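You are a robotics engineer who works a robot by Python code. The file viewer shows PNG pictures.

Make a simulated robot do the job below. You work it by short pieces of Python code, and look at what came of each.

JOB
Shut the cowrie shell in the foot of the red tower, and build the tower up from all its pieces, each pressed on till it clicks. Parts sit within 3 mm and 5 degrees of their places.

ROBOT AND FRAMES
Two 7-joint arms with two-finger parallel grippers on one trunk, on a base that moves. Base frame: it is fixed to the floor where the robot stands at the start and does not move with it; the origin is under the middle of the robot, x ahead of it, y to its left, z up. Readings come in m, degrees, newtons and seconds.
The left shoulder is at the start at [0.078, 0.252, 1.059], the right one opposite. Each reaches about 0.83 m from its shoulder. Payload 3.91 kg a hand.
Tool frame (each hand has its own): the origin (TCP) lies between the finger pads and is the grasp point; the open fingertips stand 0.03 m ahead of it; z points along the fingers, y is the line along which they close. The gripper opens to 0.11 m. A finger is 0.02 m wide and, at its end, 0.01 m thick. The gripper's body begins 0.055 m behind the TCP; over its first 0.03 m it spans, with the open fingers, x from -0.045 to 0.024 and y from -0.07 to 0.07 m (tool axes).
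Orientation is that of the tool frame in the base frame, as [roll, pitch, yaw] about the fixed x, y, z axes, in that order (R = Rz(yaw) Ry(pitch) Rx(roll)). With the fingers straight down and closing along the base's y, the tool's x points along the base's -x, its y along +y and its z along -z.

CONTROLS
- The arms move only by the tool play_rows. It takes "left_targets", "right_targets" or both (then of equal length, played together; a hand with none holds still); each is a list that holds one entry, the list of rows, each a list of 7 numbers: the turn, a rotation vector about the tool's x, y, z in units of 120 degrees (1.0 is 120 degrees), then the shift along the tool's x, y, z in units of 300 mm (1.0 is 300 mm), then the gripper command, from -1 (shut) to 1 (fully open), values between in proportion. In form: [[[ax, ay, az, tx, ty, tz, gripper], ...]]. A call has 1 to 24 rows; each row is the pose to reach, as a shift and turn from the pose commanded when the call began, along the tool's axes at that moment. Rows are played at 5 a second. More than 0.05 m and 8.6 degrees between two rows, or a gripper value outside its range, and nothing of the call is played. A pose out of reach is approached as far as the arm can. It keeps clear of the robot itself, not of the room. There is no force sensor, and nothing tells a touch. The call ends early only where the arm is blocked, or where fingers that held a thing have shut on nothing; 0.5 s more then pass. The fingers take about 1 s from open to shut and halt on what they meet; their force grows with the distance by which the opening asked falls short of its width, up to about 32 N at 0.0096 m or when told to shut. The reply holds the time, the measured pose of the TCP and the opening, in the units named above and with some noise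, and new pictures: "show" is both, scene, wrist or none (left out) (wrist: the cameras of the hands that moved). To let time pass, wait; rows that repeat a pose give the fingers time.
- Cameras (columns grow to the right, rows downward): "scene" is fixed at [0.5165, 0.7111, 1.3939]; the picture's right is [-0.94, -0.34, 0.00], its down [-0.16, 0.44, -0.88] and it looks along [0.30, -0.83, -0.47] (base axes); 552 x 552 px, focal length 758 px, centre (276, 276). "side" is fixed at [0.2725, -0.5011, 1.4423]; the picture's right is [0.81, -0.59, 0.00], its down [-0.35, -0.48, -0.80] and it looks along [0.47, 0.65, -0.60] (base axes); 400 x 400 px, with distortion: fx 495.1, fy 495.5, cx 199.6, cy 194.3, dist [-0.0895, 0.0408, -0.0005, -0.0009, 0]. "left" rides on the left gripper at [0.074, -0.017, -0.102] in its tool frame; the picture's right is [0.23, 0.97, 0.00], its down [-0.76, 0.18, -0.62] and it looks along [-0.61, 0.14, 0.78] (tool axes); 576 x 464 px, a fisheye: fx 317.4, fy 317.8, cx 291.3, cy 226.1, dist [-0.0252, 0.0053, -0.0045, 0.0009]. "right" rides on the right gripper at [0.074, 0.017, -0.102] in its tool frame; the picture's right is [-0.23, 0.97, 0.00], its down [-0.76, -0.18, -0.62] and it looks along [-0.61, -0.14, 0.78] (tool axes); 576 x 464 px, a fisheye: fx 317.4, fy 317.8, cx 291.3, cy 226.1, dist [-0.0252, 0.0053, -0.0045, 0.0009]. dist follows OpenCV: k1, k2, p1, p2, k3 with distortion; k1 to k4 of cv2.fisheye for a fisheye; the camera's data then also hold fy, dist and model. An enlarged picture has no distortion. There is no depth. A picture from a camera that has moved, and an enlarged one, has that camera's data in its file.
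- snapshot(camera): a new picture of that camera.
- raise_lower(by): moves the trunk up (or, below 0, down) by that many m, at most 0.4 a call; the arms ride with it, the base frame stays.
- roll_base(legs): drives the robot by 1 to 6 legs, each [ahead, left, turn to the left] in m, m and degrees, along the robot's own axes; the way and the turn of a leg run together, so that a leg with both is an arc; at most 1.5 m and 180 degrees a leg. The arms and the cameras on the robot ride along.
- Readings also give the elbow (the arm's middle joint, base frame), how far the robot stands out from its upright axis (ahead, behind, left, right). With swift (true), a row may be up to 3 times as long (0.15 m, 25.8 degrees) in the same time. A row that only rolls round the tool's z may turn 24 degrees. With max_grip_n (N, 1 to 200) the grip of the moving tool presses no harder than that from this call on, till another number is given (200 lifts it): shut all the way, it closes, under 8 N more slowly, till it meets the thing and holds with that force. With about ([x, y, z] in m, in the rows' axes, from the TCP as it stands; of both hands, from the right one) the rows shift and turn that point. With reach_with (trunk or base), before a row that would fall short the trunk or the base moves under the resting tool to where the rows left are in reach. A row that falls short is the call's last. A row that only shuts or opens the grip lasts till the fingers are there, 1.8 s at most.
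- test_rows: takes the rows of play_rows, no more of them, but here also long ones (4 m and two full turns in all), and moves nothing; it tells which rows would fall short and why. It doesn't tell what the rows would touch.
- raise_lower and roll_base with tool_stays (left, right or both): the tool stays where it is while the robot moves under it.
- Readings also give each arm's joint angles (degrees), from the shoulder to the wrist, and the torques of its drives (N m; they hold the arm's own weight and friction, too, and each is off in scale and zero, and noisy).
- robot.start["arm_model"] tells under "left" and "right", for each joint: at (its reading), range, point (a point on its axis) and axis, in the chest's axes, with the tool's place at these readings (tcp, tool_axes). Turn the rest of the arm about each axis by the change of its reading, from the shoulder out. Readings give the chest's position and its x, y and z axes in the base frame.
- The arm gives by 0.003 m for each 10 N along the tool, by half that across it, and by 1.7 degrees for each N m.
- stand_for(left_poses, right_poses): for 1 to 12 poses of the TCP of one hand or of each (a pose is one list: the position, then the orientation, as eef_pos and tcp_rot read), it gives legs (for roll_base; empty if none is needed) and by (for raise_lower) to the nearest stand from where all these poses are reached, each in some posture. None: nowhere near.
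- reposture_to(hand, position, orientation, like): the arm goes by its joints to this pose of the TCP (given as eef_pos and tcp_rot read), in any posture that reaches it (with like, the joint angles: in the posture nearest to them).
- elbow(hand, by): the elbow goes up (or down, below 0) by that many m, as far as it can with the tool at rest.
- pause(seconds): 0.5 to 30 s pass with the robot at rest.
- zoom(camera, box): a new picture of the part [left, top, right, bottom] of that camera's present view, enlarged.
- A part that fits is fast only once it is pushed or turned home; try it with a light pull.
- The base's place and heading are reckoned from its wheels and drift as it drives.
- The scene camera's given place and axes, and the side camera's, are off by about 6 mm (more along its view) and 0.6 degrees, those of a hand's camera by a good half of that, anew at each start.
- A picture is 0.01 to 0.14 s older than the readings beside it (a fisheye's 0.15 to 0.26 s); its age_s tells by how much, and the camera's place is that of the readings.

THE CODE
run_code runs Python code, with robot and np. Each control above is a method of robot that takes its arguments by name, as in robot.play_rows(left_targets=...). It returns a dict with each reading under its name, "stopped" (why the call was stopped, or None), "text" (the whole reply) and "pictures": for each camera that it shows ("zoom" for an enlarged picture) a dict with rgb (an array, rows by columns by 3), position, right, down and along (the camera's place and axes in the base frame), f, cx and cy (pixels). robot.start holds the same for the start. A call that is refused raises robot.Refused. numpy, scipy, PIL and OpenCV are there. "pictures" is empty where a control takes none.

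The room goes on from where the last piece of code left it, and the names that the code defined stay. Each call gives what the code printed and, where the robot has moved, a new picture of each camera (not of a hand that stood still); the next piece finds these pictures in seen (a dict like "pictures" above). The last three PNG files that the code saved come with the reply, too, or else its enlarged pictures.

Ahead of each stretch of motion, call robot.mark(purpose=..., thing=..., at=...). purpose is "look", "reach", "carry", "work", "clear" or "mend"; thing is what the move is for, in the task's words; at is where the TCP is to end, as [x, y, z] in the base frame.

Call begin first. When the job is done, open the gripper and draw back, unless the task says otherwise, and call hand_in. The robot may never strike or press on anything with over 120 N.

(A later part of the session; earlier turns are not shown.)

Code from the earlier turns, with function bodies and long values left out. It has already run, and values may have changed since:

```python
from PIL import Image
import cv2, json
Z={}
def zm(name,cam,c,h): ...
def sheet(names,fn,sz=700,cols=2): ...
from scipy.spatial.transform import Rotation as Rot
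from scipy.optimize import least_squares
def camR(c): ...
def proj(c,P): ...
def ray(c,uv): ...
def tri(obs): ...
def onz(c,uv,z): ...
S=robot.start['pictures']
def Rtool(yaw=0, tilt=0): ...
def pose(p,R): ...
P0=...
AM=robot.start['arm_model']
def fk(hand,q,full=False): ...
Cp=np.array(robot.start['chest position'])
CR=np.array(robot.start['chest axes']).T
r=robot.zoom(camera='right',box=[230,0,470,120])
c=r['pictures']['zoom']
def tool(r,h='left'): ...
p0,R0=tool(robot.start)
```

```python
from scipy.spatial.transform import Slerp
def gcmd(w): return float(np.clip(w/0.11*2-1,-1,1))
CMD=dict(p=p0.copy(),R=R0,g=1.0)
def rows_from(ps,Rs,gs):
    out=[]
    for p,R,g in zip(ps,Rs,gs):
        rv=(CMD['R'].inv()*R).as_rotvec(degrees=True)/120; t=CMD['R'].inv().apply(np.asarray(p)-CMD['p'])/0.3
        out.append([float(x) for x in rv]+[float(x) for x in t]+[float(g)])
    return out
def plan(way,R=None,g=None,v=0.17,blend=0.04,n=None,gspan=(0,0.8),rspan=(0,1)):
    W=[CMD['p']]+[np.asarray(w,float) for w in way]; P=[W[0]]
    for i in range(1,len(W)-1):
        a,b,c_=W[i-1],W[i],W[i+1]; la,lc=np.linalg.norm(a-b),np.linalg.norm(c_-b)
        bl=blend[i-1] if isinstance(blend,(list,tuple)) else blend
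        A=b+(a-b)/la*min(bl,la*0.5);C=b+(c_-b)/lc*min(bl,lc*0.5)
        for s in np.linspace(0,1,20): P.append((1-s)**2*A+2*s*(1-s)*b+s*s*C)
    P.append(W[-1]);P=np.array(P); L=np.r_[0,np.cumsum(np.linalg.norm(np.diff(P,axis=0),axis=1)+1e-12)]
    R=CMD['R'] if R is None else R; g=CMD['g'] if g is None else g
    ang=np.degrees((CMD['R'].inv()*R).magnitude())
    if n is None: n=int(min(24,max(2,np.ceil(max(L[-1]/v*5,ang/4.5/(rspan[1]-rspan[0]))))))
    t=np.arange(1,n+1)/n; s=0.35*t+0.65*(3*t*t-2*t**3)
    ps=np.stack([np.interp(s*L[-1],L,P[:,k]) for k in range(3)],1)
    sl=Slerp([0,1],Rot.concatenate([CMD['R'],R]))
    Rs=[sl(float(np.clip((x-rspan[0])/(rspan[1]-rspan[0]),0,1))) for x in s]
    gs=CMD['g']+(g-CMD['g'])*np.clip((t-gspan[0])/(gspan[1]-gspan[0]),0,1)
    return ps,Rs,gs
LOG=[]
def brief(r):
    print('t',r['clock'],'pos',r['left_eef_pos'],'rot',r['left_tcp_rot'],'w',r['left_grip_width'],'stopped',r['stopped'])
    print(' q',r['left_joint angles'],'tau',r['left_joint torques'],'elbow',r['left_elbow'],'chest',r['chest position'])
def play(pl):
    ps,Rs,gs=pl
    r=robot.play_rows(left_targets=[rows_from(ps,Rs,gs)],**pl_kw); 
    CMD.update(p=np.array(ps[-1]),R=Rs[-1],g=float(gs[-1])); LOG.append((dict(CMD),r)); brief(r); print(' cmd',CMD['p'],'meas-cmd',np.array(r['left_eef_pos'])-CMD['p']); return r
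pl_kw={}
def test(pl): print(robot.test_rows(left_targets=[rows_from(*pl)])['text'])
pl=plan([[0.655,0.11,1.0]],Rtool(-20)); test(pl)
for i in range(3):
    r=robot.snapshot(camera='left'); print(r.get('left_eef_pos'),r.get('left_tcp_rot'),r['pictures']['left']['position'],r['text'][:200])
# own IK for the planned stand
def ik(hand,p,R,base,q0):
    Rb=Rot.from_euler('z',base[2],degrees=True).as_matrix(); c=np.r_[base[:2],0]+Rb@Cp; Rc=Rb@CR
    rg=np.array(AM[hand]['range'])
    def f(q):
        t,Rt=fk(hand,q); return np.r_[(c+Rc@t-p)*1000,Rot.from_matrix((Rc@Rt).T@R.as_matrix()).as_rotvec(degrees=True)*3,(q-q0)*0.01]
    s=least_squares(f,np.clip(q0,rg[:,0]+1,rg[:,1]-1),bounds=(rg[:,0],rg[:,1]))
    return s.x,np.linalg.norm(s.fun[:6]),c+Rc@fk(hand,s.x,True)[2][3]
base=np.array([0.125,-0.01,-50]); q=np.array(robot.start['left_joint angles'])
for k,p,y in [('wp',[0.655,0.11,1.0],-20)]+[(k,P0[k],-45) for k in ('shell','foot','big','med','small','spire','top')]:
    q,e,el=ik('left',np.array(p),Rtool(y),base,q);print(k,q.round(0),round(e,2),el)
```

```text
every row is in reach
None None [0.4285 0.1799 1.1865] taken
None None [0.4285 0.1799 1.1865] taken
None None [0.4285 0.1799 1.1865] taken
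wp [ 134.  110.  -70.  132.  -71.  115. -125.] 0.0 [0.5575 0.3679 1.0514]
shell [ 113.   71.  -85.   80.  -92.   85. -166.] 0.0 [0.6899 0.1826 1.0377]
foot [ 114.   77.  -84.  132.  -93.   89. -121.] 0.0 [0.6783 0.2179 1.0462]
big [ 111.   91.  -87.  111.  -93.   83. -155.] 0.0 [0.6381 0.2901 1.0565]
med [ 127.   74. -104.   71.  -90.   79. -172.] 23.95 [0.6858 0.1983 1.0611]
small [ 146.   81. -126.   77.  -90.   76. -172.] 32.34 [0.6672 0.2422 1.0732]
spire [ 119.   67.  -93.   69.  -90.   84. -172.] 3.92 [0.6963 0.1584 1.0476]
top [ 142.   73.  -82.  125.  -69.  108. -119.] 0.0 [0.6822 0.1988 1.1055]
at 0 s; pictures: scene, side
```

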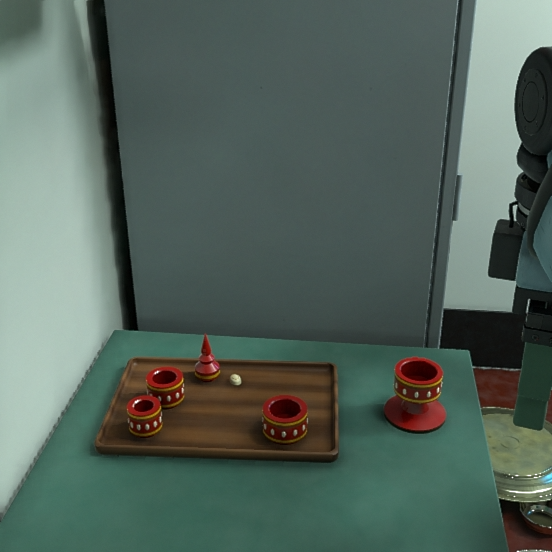

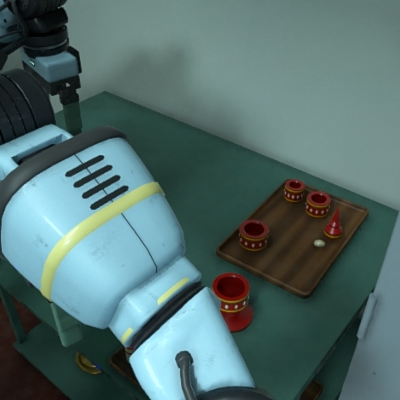

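```python
base=np.array([0.105,0.0,-50]); q=np.array(robot.start['left_joint angles']);q[6]=-50
for k,p,y in [('wp',[0.655,0.09,0.97],60)]+[(k,P0[k],128) for k in ('shell','foot','big','med','small','spire','top')]:
    q,e,el=ik('left',np.array(p),Rtool(y),base,q);print(k,q.round(0),round(e,2),el)
pl=plan([[0.655,0.09,0.97]],Rtool(60),g=gcmd(0.07),n=11,gspan=(0,1))
t=robot.test_rows(left_targets=[rows_from(*pl)])['text'];print(t)
if t.startswith('every row'):
    robot.mark(purpose='reach',thing='cowrie shell',at=[0.872,-0.065,0.82])
    r=play(pl)
    r=robot.roll_base(legs=[[0.098,0.046,-50]],tool_stays='left');print(r['text'])
```

```text
wp [135. 106. -79. 131. -77. 110. -44.] 0.0 [0.5589 0.3619 1.0502]
shell [116.  67. -90.  73. -91.  84.   4.] 0.0 [0.6755 0.1708 1.0418]
foot [118.  76. -89. 127. -93.  88.  49.] 0.0 [0.6616 0.2199 1.0509]
big [116.  88. -91. 106. -92.  83.  16.] 0.0 [0.6283 0.2854 1.0541]
med [117.  66. -89.  53. -89.  85. -15.] 0.01 [0.6768 0.1648 1.0426]
small [116.  74. -89.  58. -89.  84. -18.] 0.0 [0.6638 0.2132 1.0457]
spire [117.  61. -90.  58. -90.  85.  -5.] 0.0 [0.6806 0.1395 1.0421]
top [139.  71. -80. 120. -72. 109.  50.] 0.0 [0.6654 0.2001 1.1023]
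every row is in reach
t 2.7 pos [0.6558, 0.0901, 0.9695] rot [179.8, -0.1, -119.9] w 0.0701 stopped None
 q [134.9, 7.6, -96.0, 48.2, -77.9, 95.1, -79.2] tau [22.15, 1.06, 6.54, -0.14, -0.13, -0.21, 0.04] elbow [0.4025, 0.264, 1.1284] chest [0.0618, 0.0005, 1.0695]
 cmd [0.655 0.09  0.97 ] meas-cmd [ 0.0008  0.0001 -0.0005]
clock: 10.4
left_eef_pos: [0.6551, 0.0949, 0.9702]
left_tcp_rot: [179.9, -0.1, -119.8]
left_grip_width: 0.0701
left_joint angles: [150.7, 105.5, -91.1, 130.1, -78.2, 114.5, -42.8]
left_joint torques: [3.05, -6.74, 6.78, -0.02, -0.02, -0.17, 0.1]
left_elbow: [0.5616, 0.3575, 1.0262]
right_eef_pos: [0.2348, -0.3416, 1.0674]
right_tcp_rot: [-179.9, 0.1, 130.4]
right_grip_width: 0.1098
right_joint angles: [130.6, 29.4, -57.6, 123.0, -62.2, 115.3, -78.0]
right_joint torques: [14.04, -0.87, 6.09, -3.46, -0.12, -0.1, 0.28]
right_elbow: [0.0477, -0.5396, 1.1127]
trunk travel left (down, up): [-0.319, 0.196]
robot x, y, heading: [0.1064, 0.0006, -49.4]
stands out: [0.445, 0.313, 0.645, 0.467]
chest position: [0.1447, -0.046, 1.0676]
chest axes: [[0.5467, -0.6409, -0.5388], [0.7609, 0.6489, 0.0001], [0.3496, -0.41, 0.8424]]
at 10 s; pictures: scene, right, left, side
```

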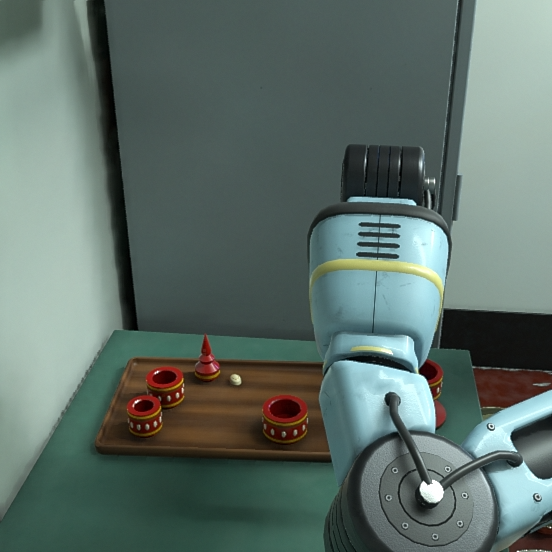

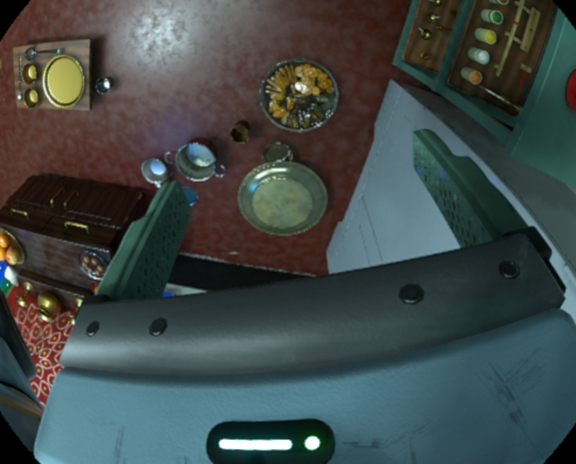

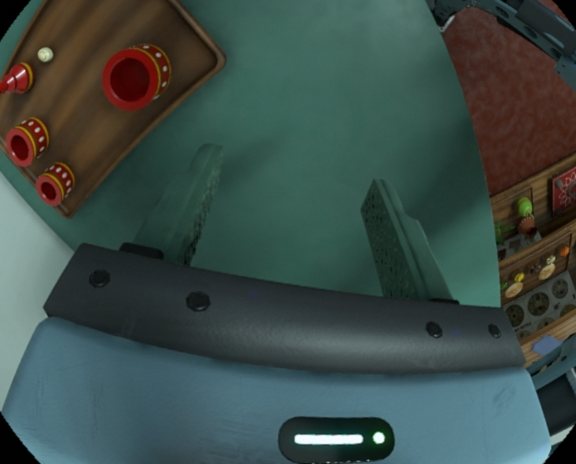

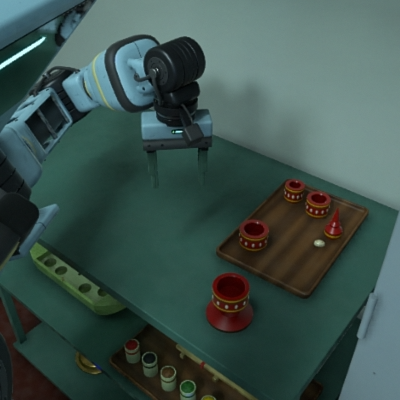

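```python
r1=r; p1,R1=tool(r1)
zm('l1_big','left',(136,77),44)
zm('l1_shell','left',(45,55),24)
zm('l1_med','left',(32,141),31)
zm('l1_small','left',(55,184),30)
zm('l1_f1','left',(200,165),40)
zm('l1_f2','left',(385,200),40)
zm('si1_f','side',(177,165),36)
zm('si_foot','side',(231,303),34)
sheet(['l1_big','l1_shell','l1_med','l1_small'],'a.png',576)
sheet(['l1_f1','l1_f2','si1_f','si_foot'],'b.png',576)
for n in ['l1_big','l1_shell']: print(n,Z[n]['rgb'].shape,{a:b for a,b in Z[n].items() if a!='rgb'})
print(R1.inv().apply(Z['l1_big']['position']-p1), R0.inv().apply(Z['l0_foot']['position']-p0))
print(R1.as_matrix().T@camR(Z['l1_big']));print(R0.as_matrix().T@camR(Z['l0_foot']))
```

```text
l1_big (576, 576, 3) {'position': array([0.6329, 0.0211, 1.0721]), 'right': array([-0.9581,  0.2867,  0.0003]), 'down': array([0.2243, 0.7488, 0.6236]), 'along': array([ 0.1785,  0.5975, -0.7817]), 'f': 1141.9, 'cx': 1013.6, 'cy': 984.5, 'age_s': 0.226}
l1_shell (576, 576, 3) {'position': array([0.6329, 0.0211, 1.0721]), 'right': array([-0.9581,  0.2867,  0.0003]), 'down': array([0.2243, 0.7488, 0.6236]), 'along': array([ 0.1785,  0.5975, -0.7817]), 'f': 1030.6, 'cx': 1562.5, 'cy': 1177.1, 'age_s': 0.226}
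[ 0.0753 -0.0172 -0.1018] [ 0.0736 -0.0157 -0.1023]
[[ 0.2273 -0.7602 -0.6086]
 [ 0.9738  0.1786  0.1407]
 [ 0.0018 -0.6246  0.7809]]
[[ 0.228  -0.7617 -0.6065]
 [ 0.9737  0.1777  0.1429]
 [-0.0011 -0.6231  0.7821]]
at 10 s; pictures: a.png, b.png
```

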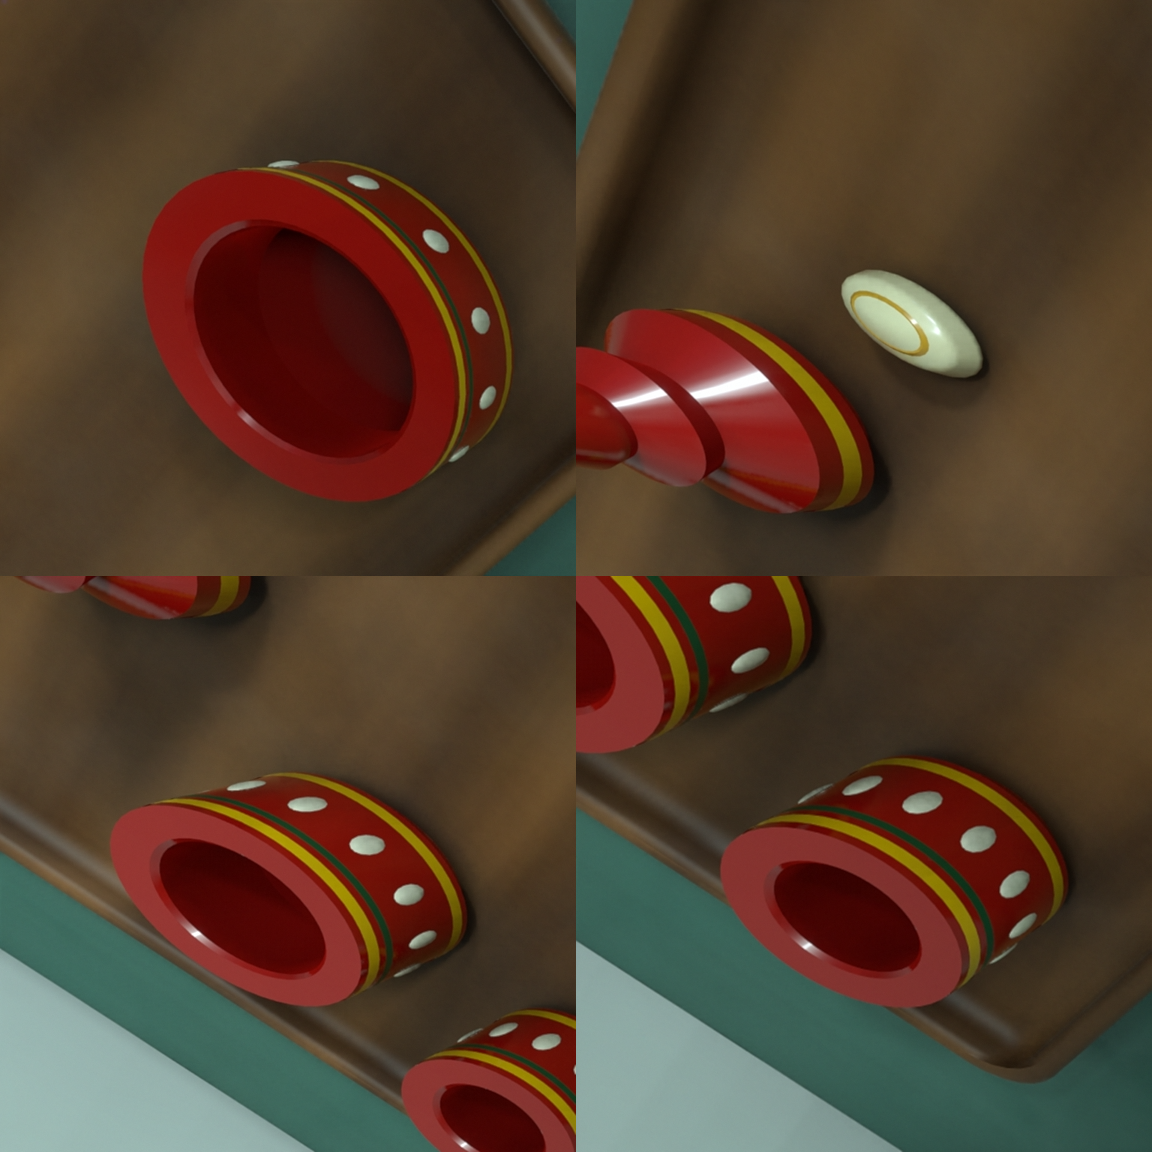

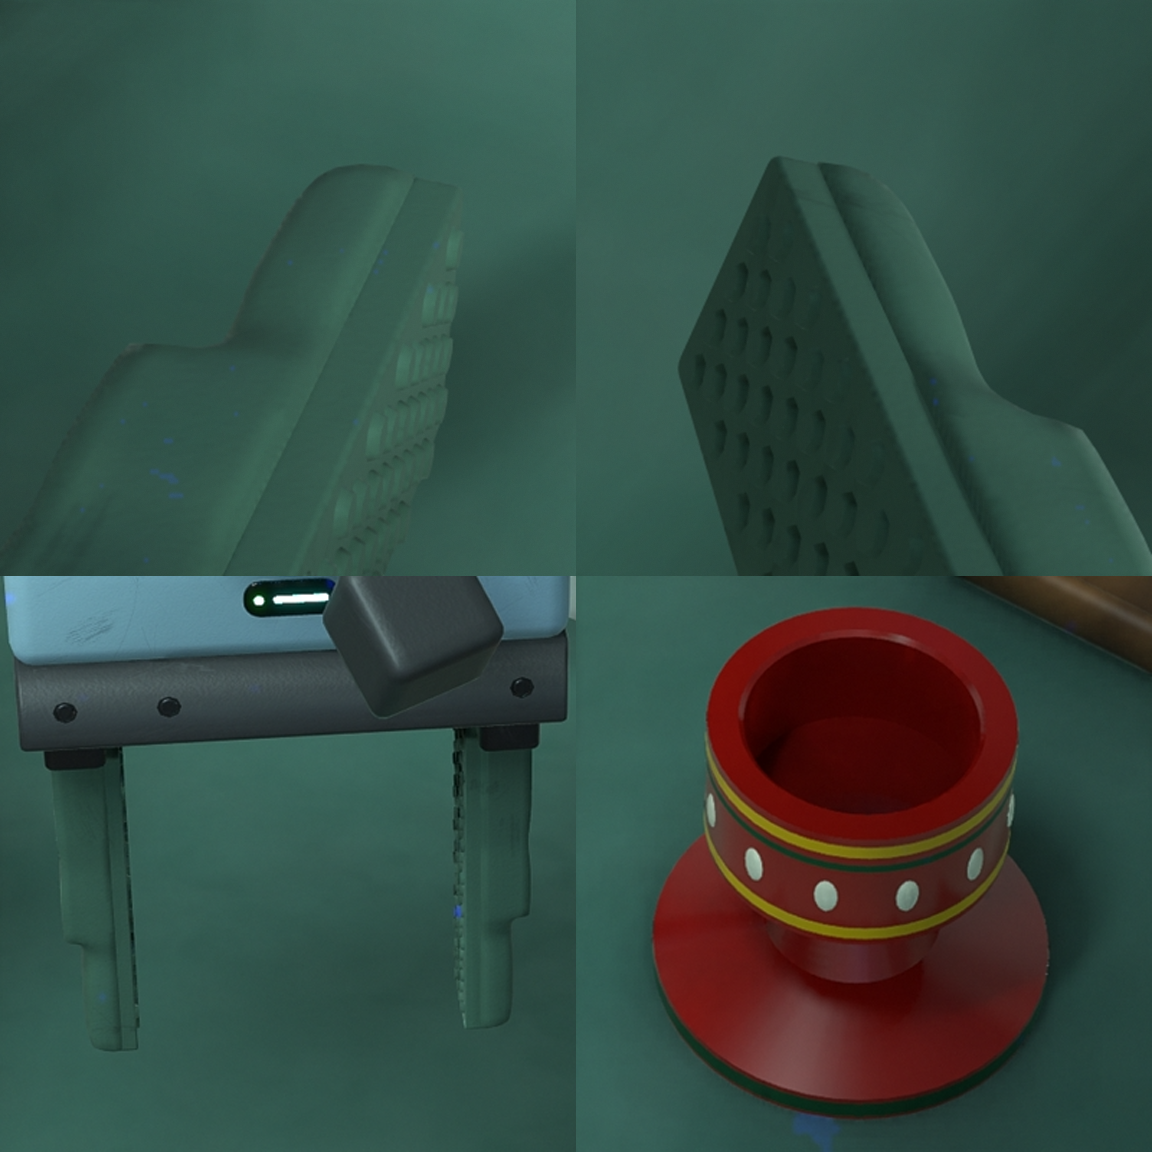

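```python
from scipy.ndimage import map_coordinates, gaussian_filter, gaussian_filter1d
DIM={'foot':[0.030,0.0036,0.0296],'big':[0.027,0.0036,0.0296],'med':[0.0235,0.0036,0.0296],'small':[0.020,0.0036,0.0296]}
def circ(C,R,th,A=np.eye(3)): return np.asarray(C)+(np.stack([R*np.cos(th),R*np.sin(th),0*th],1))@A.T
def feat(c):
    im=gaussian_filter(c['rgb'].astype(float),(0.8,0.8,0));s=im.sum(2)+20
    return np.clip((im[...,1]-im[...,2])/s-0.2,0,0.1)*10*(im[...,0]>im[...,1]*0.9), np.clip((im[...,0]-im[...,1])/s,0.12,0.36)
def edges(c,C,R,kind,w,A=np.eye(3),span=65,F=None):
    Y,Rd=F if F is not None else feat(c); d=A.T@(np.asarray(c['position'])-C); a0=np.arctan2(d[1],d[0]); lim=np.degrees(np.arccos(min(1,R/np.hypot(d[0],d[1]))))
    th=a0+np.radians(np.linspace(-1,1,50)*min(span,lim-10)) if kind=='band' else a0+np.pi+np.radians(np.linspace(-1,1,70)*(180-lim-12))
    uv=proj(c,circ(C,R,th,A)); T=proj(c,circ(C,R,th+1e-3,A))-uv; T/=np.linalg.norm(T,axis=1)[:,None]; N=np.stack([T[:,1],-T[:,0]],1)
    N*=np.sign(((uv-proj(c,C))*N).sum(1))[:,None]; s=np.arange(-w,w+.01,.25); out=[];H,W=Y.shape
    for p,n in zip(uv,N):
        q=p+s[:,None]*n
        if q.min()<1 or q[:,0].max()>W-1 or q[:,1].max()>H-1: continue
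        if kind=='band':
            v=map_coordinates(Y,[q[:,1]-.5,q[:,0]-.5],order=1)
            if v.max()<0.6 or v[0]>0.1 or v[-1]>0.1: continue
            out.append(p+n*(v*s).sum()/v.sum())
        else:
            v=map_coordinates(Rd,[q[:,1]-.5,q[:,0]-.5],order=1); g=-gaussian_filter1d(v,4,order=1);i=g.argmax()
            if g[i]<0.011 or i<3 or i>len(s)-4: continue
            out.append(q[i])
    return np.array(out).reshape(-1,2)
def rays(c,uv):
    d=np.stack([(uv[:,0]-c['cx'])/c['f'],(uv[:,1]-c['cy'])/c['f'],np.ones(len(uv))],1)@camR(c).T; return d/np.linalg.norm(d,axis=1)[:,None]
def cres(c,uv,C,R,A=np.eye(3)):
    # signed miss distance (m) of the rays from the circle
    if len(uv)==0: return np.zeros(0)
    d=rays(c,uv)@A;o=A.T@(np.asarray(c['position'])-C); P=o+d*(-o[2]/d[:,2])[:,None]; r=np.hypot(P[:,0],P[:,1]); e=P/r[:,None]
    dr=(d*e).sum(1); return (r-R)*np.abs(d[:,2])/np.hypot(d[:,2],dr)
def ringres(c,E,C,dim,A=np.eye(3)):
    R,a,b=dim
    return np.r_[cres(c,E[0],C,R,A),cres(c,E[1],C-a*A[:,2],R+0.0002,A),cres(c,E[2],C-b*A[:,2],R+0.0002,A)]
def fitring(c,C,dim,ws=(16,12,11),use=(1,1,1),freez=True):
    C=np.array(C,float);F=feat(c);z0=C[2]
    for w in ws:
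        E=[edges(c,C,dim[0],'rim',w,F=F),edges(c,C-[0,0,dim[1]],dim[0],'band',w+3,F=F),edges(c,C-[0,0,dim[2]],dim[0],'band',w+3,F=F)]
        E=[e if u else e[:0] for e,u in zip(E,use)]
        s=least_squares(lambda x:np.r_[ringres(c,E,x,dim)*1000,(x[2]-z0)*(10 if freez else 1e5)],C,loss='soft_l1',f_scale=0.15,x_scale=1e-3);C=s.x
    return C,E,np.sqrt(np.mean(s.fun**2))
def draw(c,E=(),circs=(),sz=450):
    k=sz/c['rgb'].shape[0]; im=cv2.resize(c['rgb'],None,fx=k,fy=k,interpolation=cv2.INTER_CUBIC).copy()
    for e in E:
        for p in e: cv2.circle(im,(int(p[0]*k),int(p[1]*k)),1,(0,255,255),-1)
    for C,R in circs:
        uv=proj(c,circ(C,R,np.linspace(0,2*np.pi,90)))*k-.5
        cv2.polylines(im,[np.round(uv*16).astype(np.int32)],False,(255,255,255),1,cv2.LINE_AA,4)
    return im
def grid(ims,fn,cols=3):
    ims=list(ims)
    while len(ims)%cols: ims.append(ims[0]*0)
    Image.fromarray(np.vstack([np.hstack(ims[i:i+cols]) for i in range(0,len(ims),cols)])).save(fn)
init=[('sc_foot','foot',(293,136)),('si_foot','foot',(286/1.44,147/1.44)),('l0_foot','foot',(258,363)),
('sc_big','big',(276,203)),('si_big','big',(200,151)),('l1_big','big',(305,342)),
('sc_ms','med',(330,119)),('si_ms','med',(284,202)),('l1_med','med',(241,331)),
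('sc_ms','small',(199,297)),('si_ms','small',(126,112)),('l1_small','small',(269,342))]
OBS=[];ims=[]
for n,o,uv in init:
    C,E,e=fitring(Z[n],onz(Z[n],uv,0.85 if o=='foot' else 0.828),DIM[o]);print(n,o,C,[len(x) for x in E],round(e,3));OBS.append((n,o,E));ims.append(draw(Z[n],E,sz=380))
grid(ims,'a.png')
```

```text
sc_foot foot [ 0.6239 -0.1308  0.8169] [70, 49, 47] 0.614
si_foot foot [ 0.6473 -0.076   0.8332] [70, 40, 45] 0.603
l0_foot foot [ 0.6389 -0.0915  0.8437] [70, 44, 46] 0.553
sc_big big [0.7626 0.0074 0.8177] [70, 50, 50] 0.103
si_big big [0.7748 0.0117 0.8321] [44, 50, 50] 0.124
l1_big big [0.771  0.0217 0.8325] [70, 44, 42] 0.076
sc_ms med [ 0.9322 -0.0016  0.817 ] [70, 50, 32] 0.105
si_ms med [0.944  0.0043 0.8334] [70, 50, 50] 0.175
l1_med med [0.9413 0.0159 0.8315] [70, 50, 50] 0.143
sc_ms small [0.9257 0.065  0.8207] [57, 50, 50] 0.109
si_ms small [0.9432 0.0711 0.829 ] [55, 50, 50] 0.144
l1_small small [0.9363 0.0787 0.8311] [66, 50, 50] 0.126
at 10 s; pictures: a.png
```

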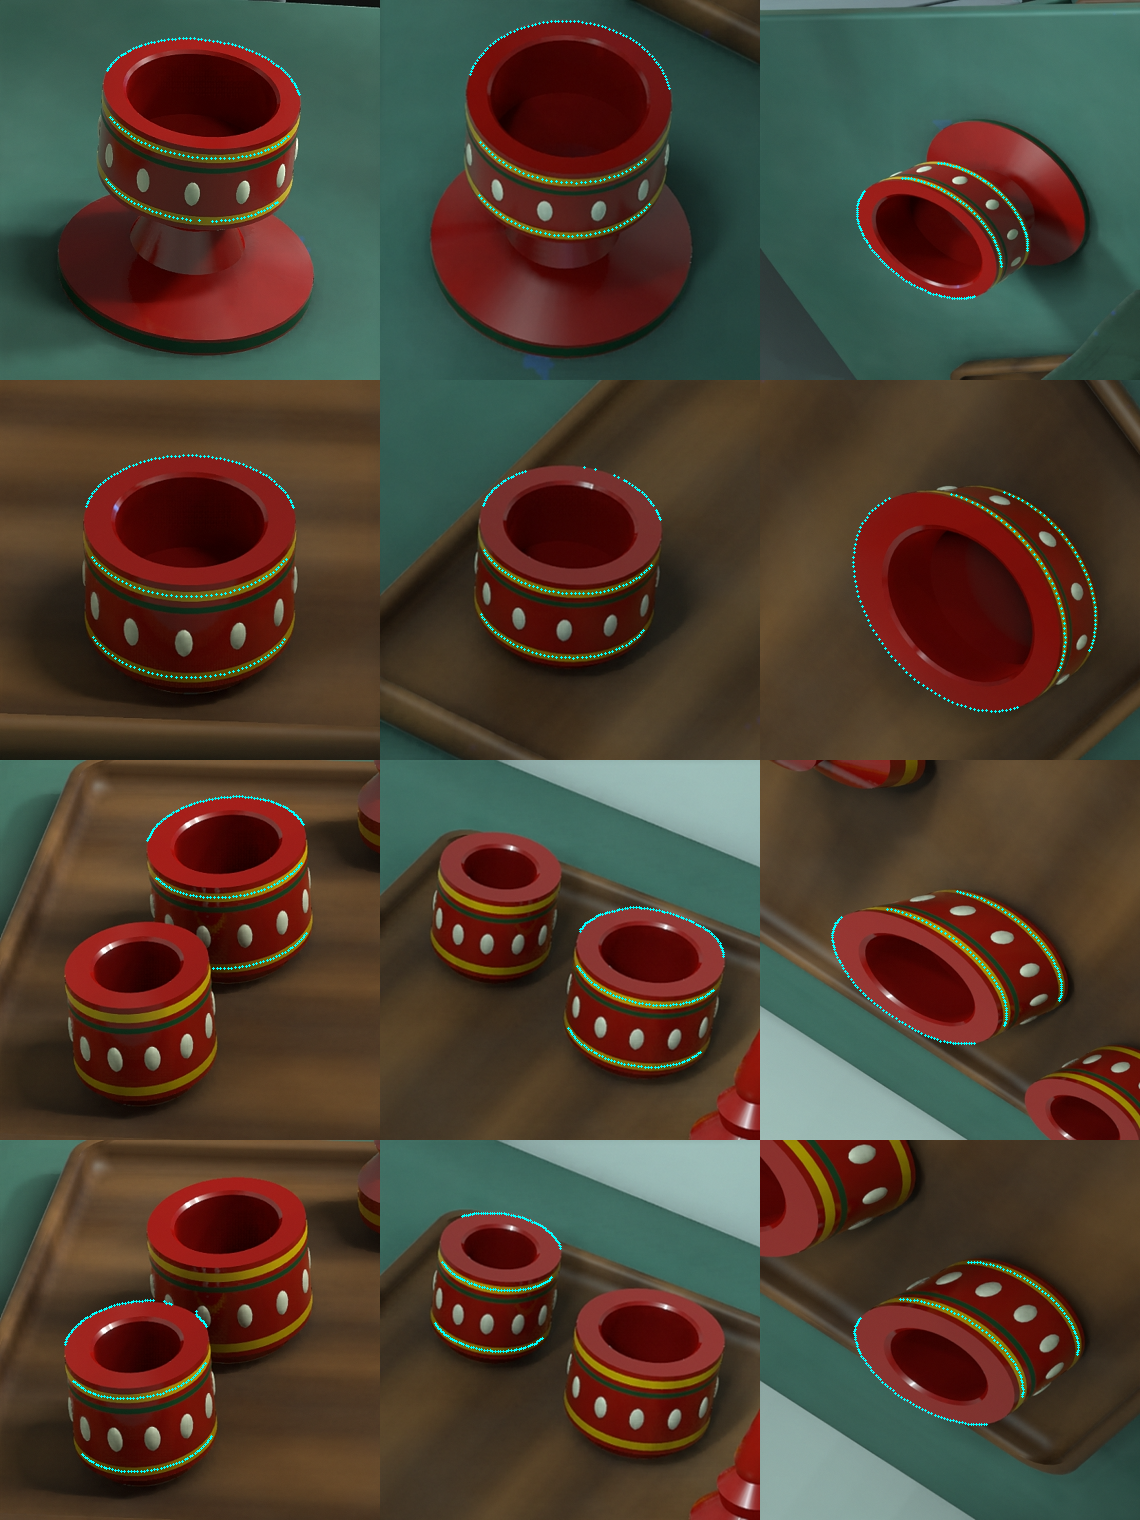

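```python
MP=np.array([0.074,-0.017,-0.102])
rt=np.array([0.2272,0.9738,0]);al=np.array([-0.607,0.1416,0.782]);MR=camR(dict(right=rt,down=np.cross(al,rt),along=al))
def toolof(c):
    R=camR(c)@MR.T; return np.asarray(c['position'])-R@MP,R
def corr(c,d):
    R=camR(c); R2=R@Rot.from_rotvec(np.radians(d[3:6])).as_matrix(); o=dict(c)
    o.update(position=np.asarray(c['position'])+R@d[:3]/1000,right=R2[:,0],down=R2[:,1],along=R2[:,2]);return o
def world(c,d):
    Rz=Rot.from_euler('z',d[2],degrees=True).as_matrix();o=dict(c)
    o.update(position=Rz@c['position']+[d[0]/1000,d[1]/1000,0],right=Rz@c['right'],down=Rz@c['down'],along=Rz@c['along']);return o
X=dict(sc=np.zeros(6),si=np.zeros(6),l=np.zeros(6),odo=np.zeros(3),fing=np.array([10.,0.6]),
       tip=np.array([912,-60,862.]),shell=np.array([872,-62,800.]),ab=np.array([3.6,29.6,28.]))
for o in DIM: X[o]=np.r_[np.array(P0[o])*1000,DIM[o][0]*1000]
PRI=dict(sc=(0,[4,4,7,.4,.4,.4]),si=(0,[4,4,7,.4,.4,.4]),l=(0,[2.5,2.5,4,.22,.22,.22]),odo=(0,[4,4,.6]),fing=(np.array([10,.6]),[.4,.3]))
def cam(n,X):
    c=Z[n]
    if n.startswith('sc'): return corr(c,X['sc'])
    if n.startswith('si'): return corr(c,X['si'])
    k='j'+n.split('_')[0]
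    if k in X: c=corr(c,X[k])
    c=corr(c,X['l'])
    return world(c,X['odo']) if n.startswith('l0') else c
def addview(tag): X['j'+tag]=np.zeros(6);PRI['j'+tag]=(0,[.3,.3,.3,.05,.05,.05])
addview('l1')
PTS=[('sc_sp','tip',(202,68)),('si_sp','tip',(265,68)),('sc_sp','shell',(409,365)),('si_sp','shell',(144,287)),('l1_shell','shell',(313,323))]
FING=[('l0_f1',1,-1,.110,(415,188)),('l0_f1',-1,-1,.110,(415,410)),('l0_f2',1,1,.110,(233,167)),('l0_f2',-1,1,.110,(127,362)),
      ('l1_f1',1,-1,.070,(462,187)),('l1_f2',1,1,.070,(197,154)),('l1_f2',-1,1,.070,(101,364))]
FEXT=[('si1_f','l1_f1',1,1,.070,(137/1.44,473/1.44)),('si1_f','l1_f1',1,-1,.070,(466/1.44,451/1.44))]
def fpt(X,sx,sy,w): return np.array([sx*X['fing'][0]/1000,sy*(w/2+X['fing'][1]/1000),0.03])
def dimof(X,o): return [X[o][3]/1000,X['ab'][0]/1000,X['ab'][2 if o=='foot' else 1]/1000]
def resid(X,verbose=False):
    out=[]
    for n,o,E in OBS:
        e=ringres(cam(n,X),E,X[o][:3]/1000,dimof(X,o))*1000; out.append(e/(0.25 if n[0]=='l' else 0.4))
        if verbose: print(n,o,round(np.sqrt(np.mean(e**2)),3),end=' | ')
    for n,o,uv in PTS:
        e=proj(cam(n,X),X[o]/1000)[0]-uv;out.append(e/2)
        if verbose: print(n,o,e.round(1),end=' | ')
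    for n,sx,sy,w,uv in FING:
        p,R=toolof(Z[n]);e=proj(corr(Z[n],X['l']),p+R@fpt(X,sx,sy,w))[0]-uv;out.append(e/2.5)
        if verbose: print(n,e.round(1),end=' | ')
    for n,m,sx,sy,w,uv in FEXT:
        p,R=toolof(Z[m]);e=proj(cam(n,X),p+R@fpt(X,sx,sy,w))[0]-uv;out.append(e/2)
        if verbose: print(n,e.round(1),end=' | ')
    return np.concatenate(out)
def BA():
    global X
    ks=list(X);ix=np.cumsum([0]+[len(X[k]) for k in ks]);un=lambda v:{k:v[ix[i]:ix[i+1]] for i,k in enumerate(ks)}
    def f(v):
        x=un(v);e=resid(x);e=np.sign(e)*np.sqrt(2*(np.sqrt(1+e*e)-1))
        return np.concatenate([e]+[(x[k]-m)/np.array(s) for k,(m,s) in PRI.items()]+[[(x['big'][2]-x['med'][2])/.5,(x['small'][2]-x['med'][2])/.5]])
    s=least_squares(f,np.concatenate([X[k] for k in ks]),max_nfev=25);X=un(s.x);sd=un(np.sqrt(np.diag(np.linalg.inv(s.jac.T@s.jac))))
    resid(X,True);print()
    for k in ks: print(k,X[k].round(2),'+-',sd[k].round(2))
BA()
```

```text
sc_foot foot 0.03 | si_foot foot 0.036 | l0_foot foot 0.029 | sc_big big 0.041 | si_big big 0.058 | l1_big big 0.04 | sc_ms med 0.067 | si_ms med 0.112 | l1_med med 0.087 | sc_ms small 0.165 | si_ms small 0.131 | l1_small small 0.068 | sc_sp tip [0.3 0.3] | si_sp tip [ 0.4 -0.5] | sc_sp shell [ 0.3 -0.6] | si_sp shell [0.8 0.4] | l1_shell shell [0.4 0.4] | l0_f1 [-0.5  1.4] | l0_f1 [-0.6  0.6] | l0_f2 [ 0.2 -0.8] | l0_f2 [ 0.4 -4. ] | l1_f1 [0.6 1.2] | l1_f2 [ 0.5 -0.9] | l1_f2 [-0.3  3.2] | si1_f [1.2 1.9] | si1_f [0.8 2.5] | 
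sc [  1.83   5.08 -15.09   0.56  -1.2   -0.29] +- [1.69 1.39 3.02 0.08 0.11 0.07]
si [-1.16 -2.97  4.37 -0.14 -0.28 -0.01] +- [1.51 1.22 3.   0.07 0.1  0.08]
l [-2.31 -0.58  4.05  0.25 -0.13  0.02] +- [0.25 0.22 0.63 0.07 0.09 0.07]
odo [0.34 0.73 0.19] +- [0.96 3.41 0.31]
fing [9.77 0.59] +- [0.1 0.2]
tip [919.08 -54.42 858.  ] +- [1.23 0.9  1.01]
shell [878.1  -57.49 796.14] +- [1.11 0.78 1.17]
ab [ 3.36 29.16 26.25] +- [0.1  0.15 0.15]
foot [633.83 -83.25 849.8   29.72] +- [0.45 0.66 0.96 0.11]
big [775.4   21.24 826.24  27.38] +- [0.67 0.52 0.97 0.11]
med [946.17  14.97 826.26  23.9 ] +- [1.27 0.7  0.98 0.1 ]
small [940.41  78.13 826.3   20.32] +- [1.25 0.69 0.97 0.09]
jl1 [-0.12 -0.21 -0.06  0.02 -0.03  0.01] +- [0.27 0.27 0.29 0.05 0.05 0.05]
at 10 s; pictures: none, as the robot has not moved
```

```python
def rz(n,o,uv,R=None,z=None,near=True):
    c=cam(n,X);p,d=ray(c,uv);C=X[o][:3]/1000
    if z is not None:
        P=p+d*(z-p[2])/d[2];return np.hypot(*(P-C)[:2])*1000
    q=(p-C)[:2];a=d[:2]@d[:2];b=q@d[:2];t=(-b+(-1 if near else 1)*np.sqrt(max(0,b*b-a*(q@q-R*R))))/a;return (p+t*d)[2]*1000
def rect(c,C,half=0.04,k=8000,z=None):
    n=int(2*half*k);g=(np.arange(n)+.5)/k-half; xx,yy=np.meshgrid(g,-g)
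    uv=proj(c,np.stack([C[0]+xx.ravel(),C[1]+yy.ravel(),np.full(n*n,C[2] if z is None else z)],1)).reshape(n,n,2).astype(np.float32)-.5
    return cv2.remap(c['rgb'],uv[...,0],uv[...,1],cv2.INTER_CUBIC)
for n,o in (('sc_foot','foot'),('sc_big','big'),('sc_ms','med'),('sc_ms','small')):
    c=cam(n,X);C=X[o][:3]/1000;rs=np.arange(0.008,0.032,0.0001);d=c['position']-C;a0=np.arctan2(d[1],d[0]);th=a0+np.radians(np.r_[60:90:2,-90:-60:2])
    pr=np.array([map_coordinates(c['rgb'][...,0].astype(float),(proj(c,circ(C,r_,th))-.5).T[::-1],order=1).mean() for r_ in rs]);print(o,'bore r',rs[np.gradient(pr).argmax()])
print('foot floor z',rz('si_foot','foot',(288/1.44,141/1.44),R=0.022,near=False),'table',rz('si_foot','foot',(280/1.44,541/1.44),R=0.0405))
print('big body bottom',rz('sc_big','big',(276,448),R=0.0274),'spigot bottom',rz('sc_big','big',(276,457),R=0.021))
print('small body bottom',rz('sc_ms','small',(212,497),R=0.0203),'spigot bottom',rz('sc_ms','small',(212,503),R=0.0145))
for v in (341,362,379,393):print('spire',v,rz('sc_sp','tip',(215,v),R=0.0168))
print('spire spigot',rz('sc_sp','tip',(215,402),R=0.011))
# shell silhouettes
sil=[]
for n in ('sc_sp','si_sp','l1_shell'):
    c=cam(n,X);im=c['rgb'].astype(float);m=((im[...,1]>im[...,0]*0.88)&(im[...,1]>55)&(im[...,0]>im[...,2]*0.95)).astype(np.uint8)
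    m=cv2.morphologyEx(m,cv2.MORPH_CLOSE,np.ones((7,7)));u=proj(c,X['shell']/1000)[0]
    cs=[k for k in cv2.findContours(m,cv2.RETR_EXTERNAL,cv2.CHAIN_APPROX_NONE)[0] if cv2.pointPolygonTest(k,(float(u[0]),float(u[1])),False)>0]
    sil.append((n,cs[0][::3,0]+.5))
def shres(x):
    out=[];M=Rot.from_euler('z',x[6],degrees=True).as_matrix()/x[3:6]
    for n,uv in sil:
        c=cam(n,X);d=rays(c,uv)@M;o=(c['position']*1000-x[:3])@M;out.append((np.linalg.norm(np.cross(o,d),axis=1)/np.linalg.norm(d,axis=1)-1)*8)
    return np.concatenate(out)
s=least_squares(shres,[878,-57,790,11,8,6,-60],loss='soft_l1',f_scale=.2);print(s.x,s.fun.std())
def crop(n,b,k): return cv2.resize(Z[n]['rgb'][b[1]:b[3],b[0]:b[2]],None,fx=k,fy=k,interpolation=cv2.INTER_CUBIC)
gam=lambda a:(255*(a/255.)**0.55).astype(np.uint8)
Image.fromarray(gam(np.vstack([crop('sc_big',(110,370,440,480),3),crop('sc_ms',(50,420,380,530),3),crop('sc_sp',(125,325,455,435),3)]))).save('a.png')
grid([draw(Z[n],[uv]) for n,uv in sil],'b.png')
```

```text
foot bore r 0.023699999999999905
big bore r 0.01959999999999993
med bore r 0.016899999999999946
small bore r 0.013299999999999968
foot floor z 827.1119485939604 table 782.2410863017242
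big body bottom 793.458899973188 spigot bottom 786.1063810122629
small body bottom 792.9212418696228 spigot bottom 786.790828266542
spire 341 805.1989464977678
spire 362 800.2010629689745
spire 379 796.1373800468492
spire 393 792.7787781102884
spire spigot 786.5310289729955
[877.6883 -57.3209 791.4576  10.7264   7.5872   6.0794 -46.7801] 0.38656591524860856
at 10 s; pictures: a.png, b.png
```

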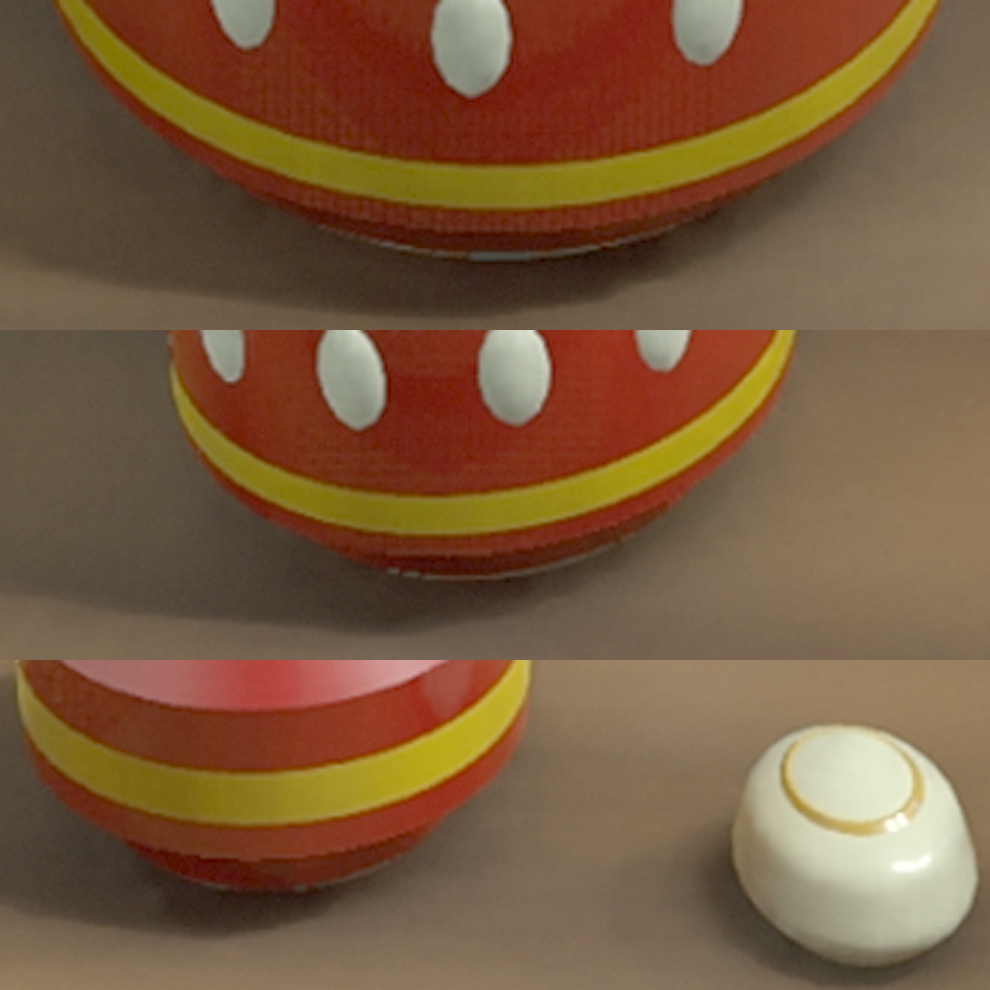

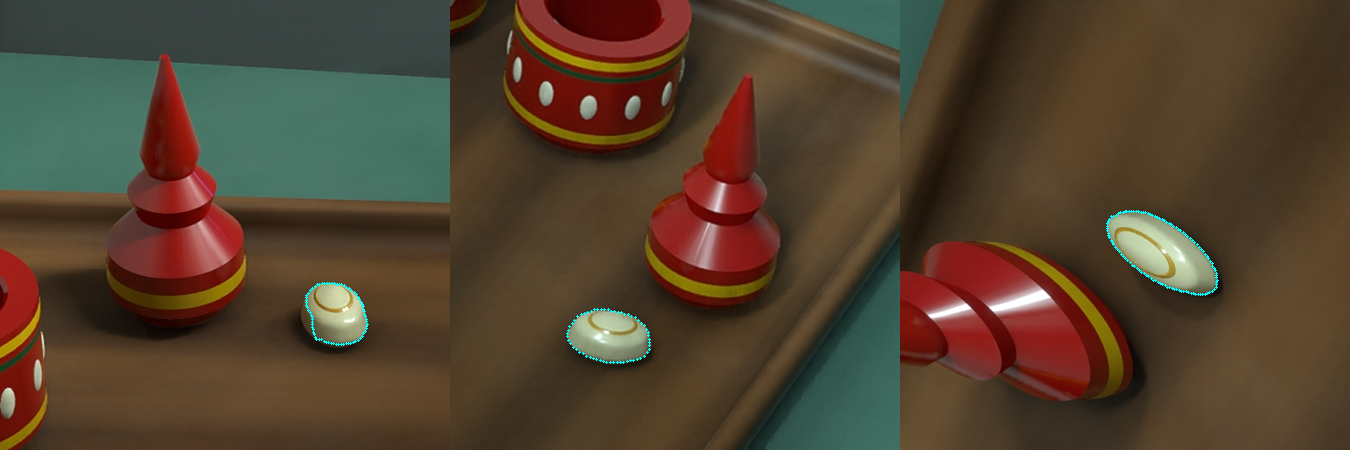

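```python
pt,Rt=toolof(Z['l1_big']);print(pt,Rot.from_matrix(Rt).as_euler('xyz',degrees=True))
CMD.update(p=pt,R=Rtool(Rot.from_matrix(Rt).as_euler('xyz',degrees=True)[2]+180))
YAW=142
hd=np.array([np.cos(np.radians(YAW)),np.sin(np.radians(YAW)),0])
gs_=np.array([0.8778,-0.0574,0.8168])+hd*0.002
pl=plan([[gs_[0]-0.008,gs_[1]+0.005,0.925],[gs_[0],gs_[1],0.872]],Rtool(YAW),g=gcmd(0.027),n=15,rspan=(0,0.9),blend=0.05)
t=robot.test_rows(left_targets=[rows_from(*pl)])['text'];print(t)
if t.startswith('every row'):
    robot.mark(purpose='reach',thing='cowrie shell',at=gs_.tolist())
    r=play(pl)
```

```text
[0.6549 0.0938 0.9701] [ 179.9756    0.0196 -119.7916]
every row is in reach
t 13.7 pos [0.877, -0.054, 0.8721] rot [-179.6, 0.1, -37.9] w 0.0271 stopped None
 q [127.6, 67.0, -96.4, 71.7, -87.8, 89.2, 16.3] tau [14.31, -1.14, 8.38, 1.06, -0.1, -0.21, 0.14] elbow [0.6769, 0.1757, 1.066] chest [0.145, -0.0461, 1.0672]
 cmd [ 0.8762 -0.0562  0.872 ] meas-cmd [0.0008 0.0022 0.0001]
at 14 s; pictures: scene, left, side
```

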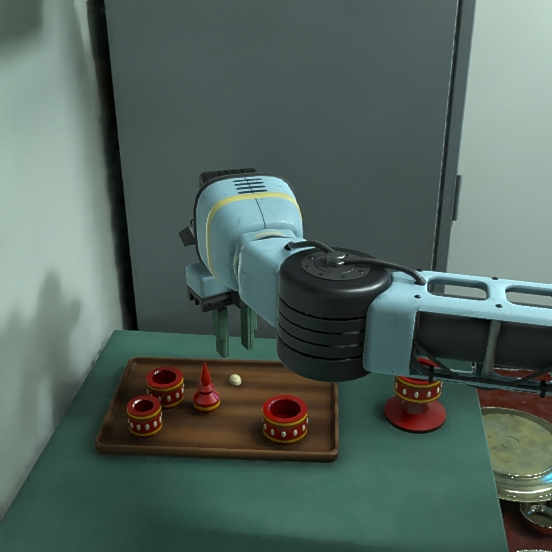

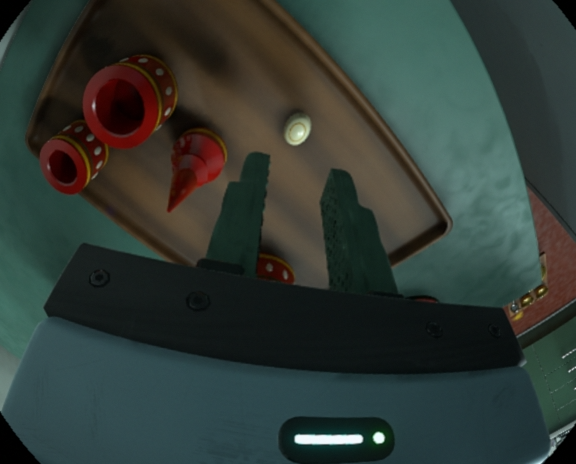

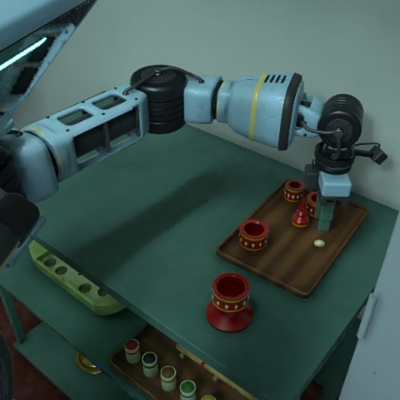

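```python
r2=r
zm('l2_shell','left',(297,135),44)
zm('l2_med','left',(129,100),54)
zm('l2_small','left',(74,157),42)
zm('l2_sp','left',(195,168),48)
zm('l2_f','left',(298,185),50)
zm('sc2_sp','scene',(216,384),40)
zm('si2_sp','side',(312,225),30)
zm('sc2_ms','scene',(156,402),44)
zm('sc2_big','scene',(285,419),40)
zm('si2_foot','side',(231,303),34)
sheet(['l2_shell','l2_med','l2_small','l2_sp'],'a.png',576)
sheet(['l2_f','sc2_sp','si2_sp','si2_foot'],'b.png',576)
pt,Rt=toolof(Z['l2_shell']);print(pt,Rot.from_matrix(Rt).as_euler('xyz',degrees=True))
for n,o in (('l2_med','med'),('l2_small','small'),('sc2_ms','med'),('sc2_ms','small'),('sc2_big','big'),('si2_foot','foot')):
    C,E,e=fitring(cam(n,X),X[o][:3]/1000,dimof(X,o),freez=n[0]=='l');print(n,o,(C*1000-X[o][:3]).round(2),[len(x) for x in E],round(e,3))
    if n[0]=='l': OBS.append((n,o,E))
print(proj(cam('l2_shell',X),X['shell']/1000),proj(cam('sc2_sp',X),X['shell']/1000)*576/552)
```

```text
[ 0.879  -0.0556  0.8709] [-179.8178    0.0519  -37.91  ]
l2_med med [ 4.05 -0.79 -1.34] [36, 49, 48] 0.155
l2_small small [ 3.85 -0.61 -1.9 ] [40, 50, 26] 0.082
sc2_ms med [-0.25  0.21 -0.  ] [70, 48, 32] 0.084
sc2_ms small [-0.04  0.16  0.  ] [57, 49, 50] 0.136
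sc2_big big [-0.02  0.09 -0.  ] [70, 50, 50] 0.034
si2_foot foot [ 0.01 -0.01 -0.  ] [70, 40, 44] 0.05
[[299.9253 347.9331]] [[427.0468 235.8003]]
at 14 s; pictures: a.png, b.png
```

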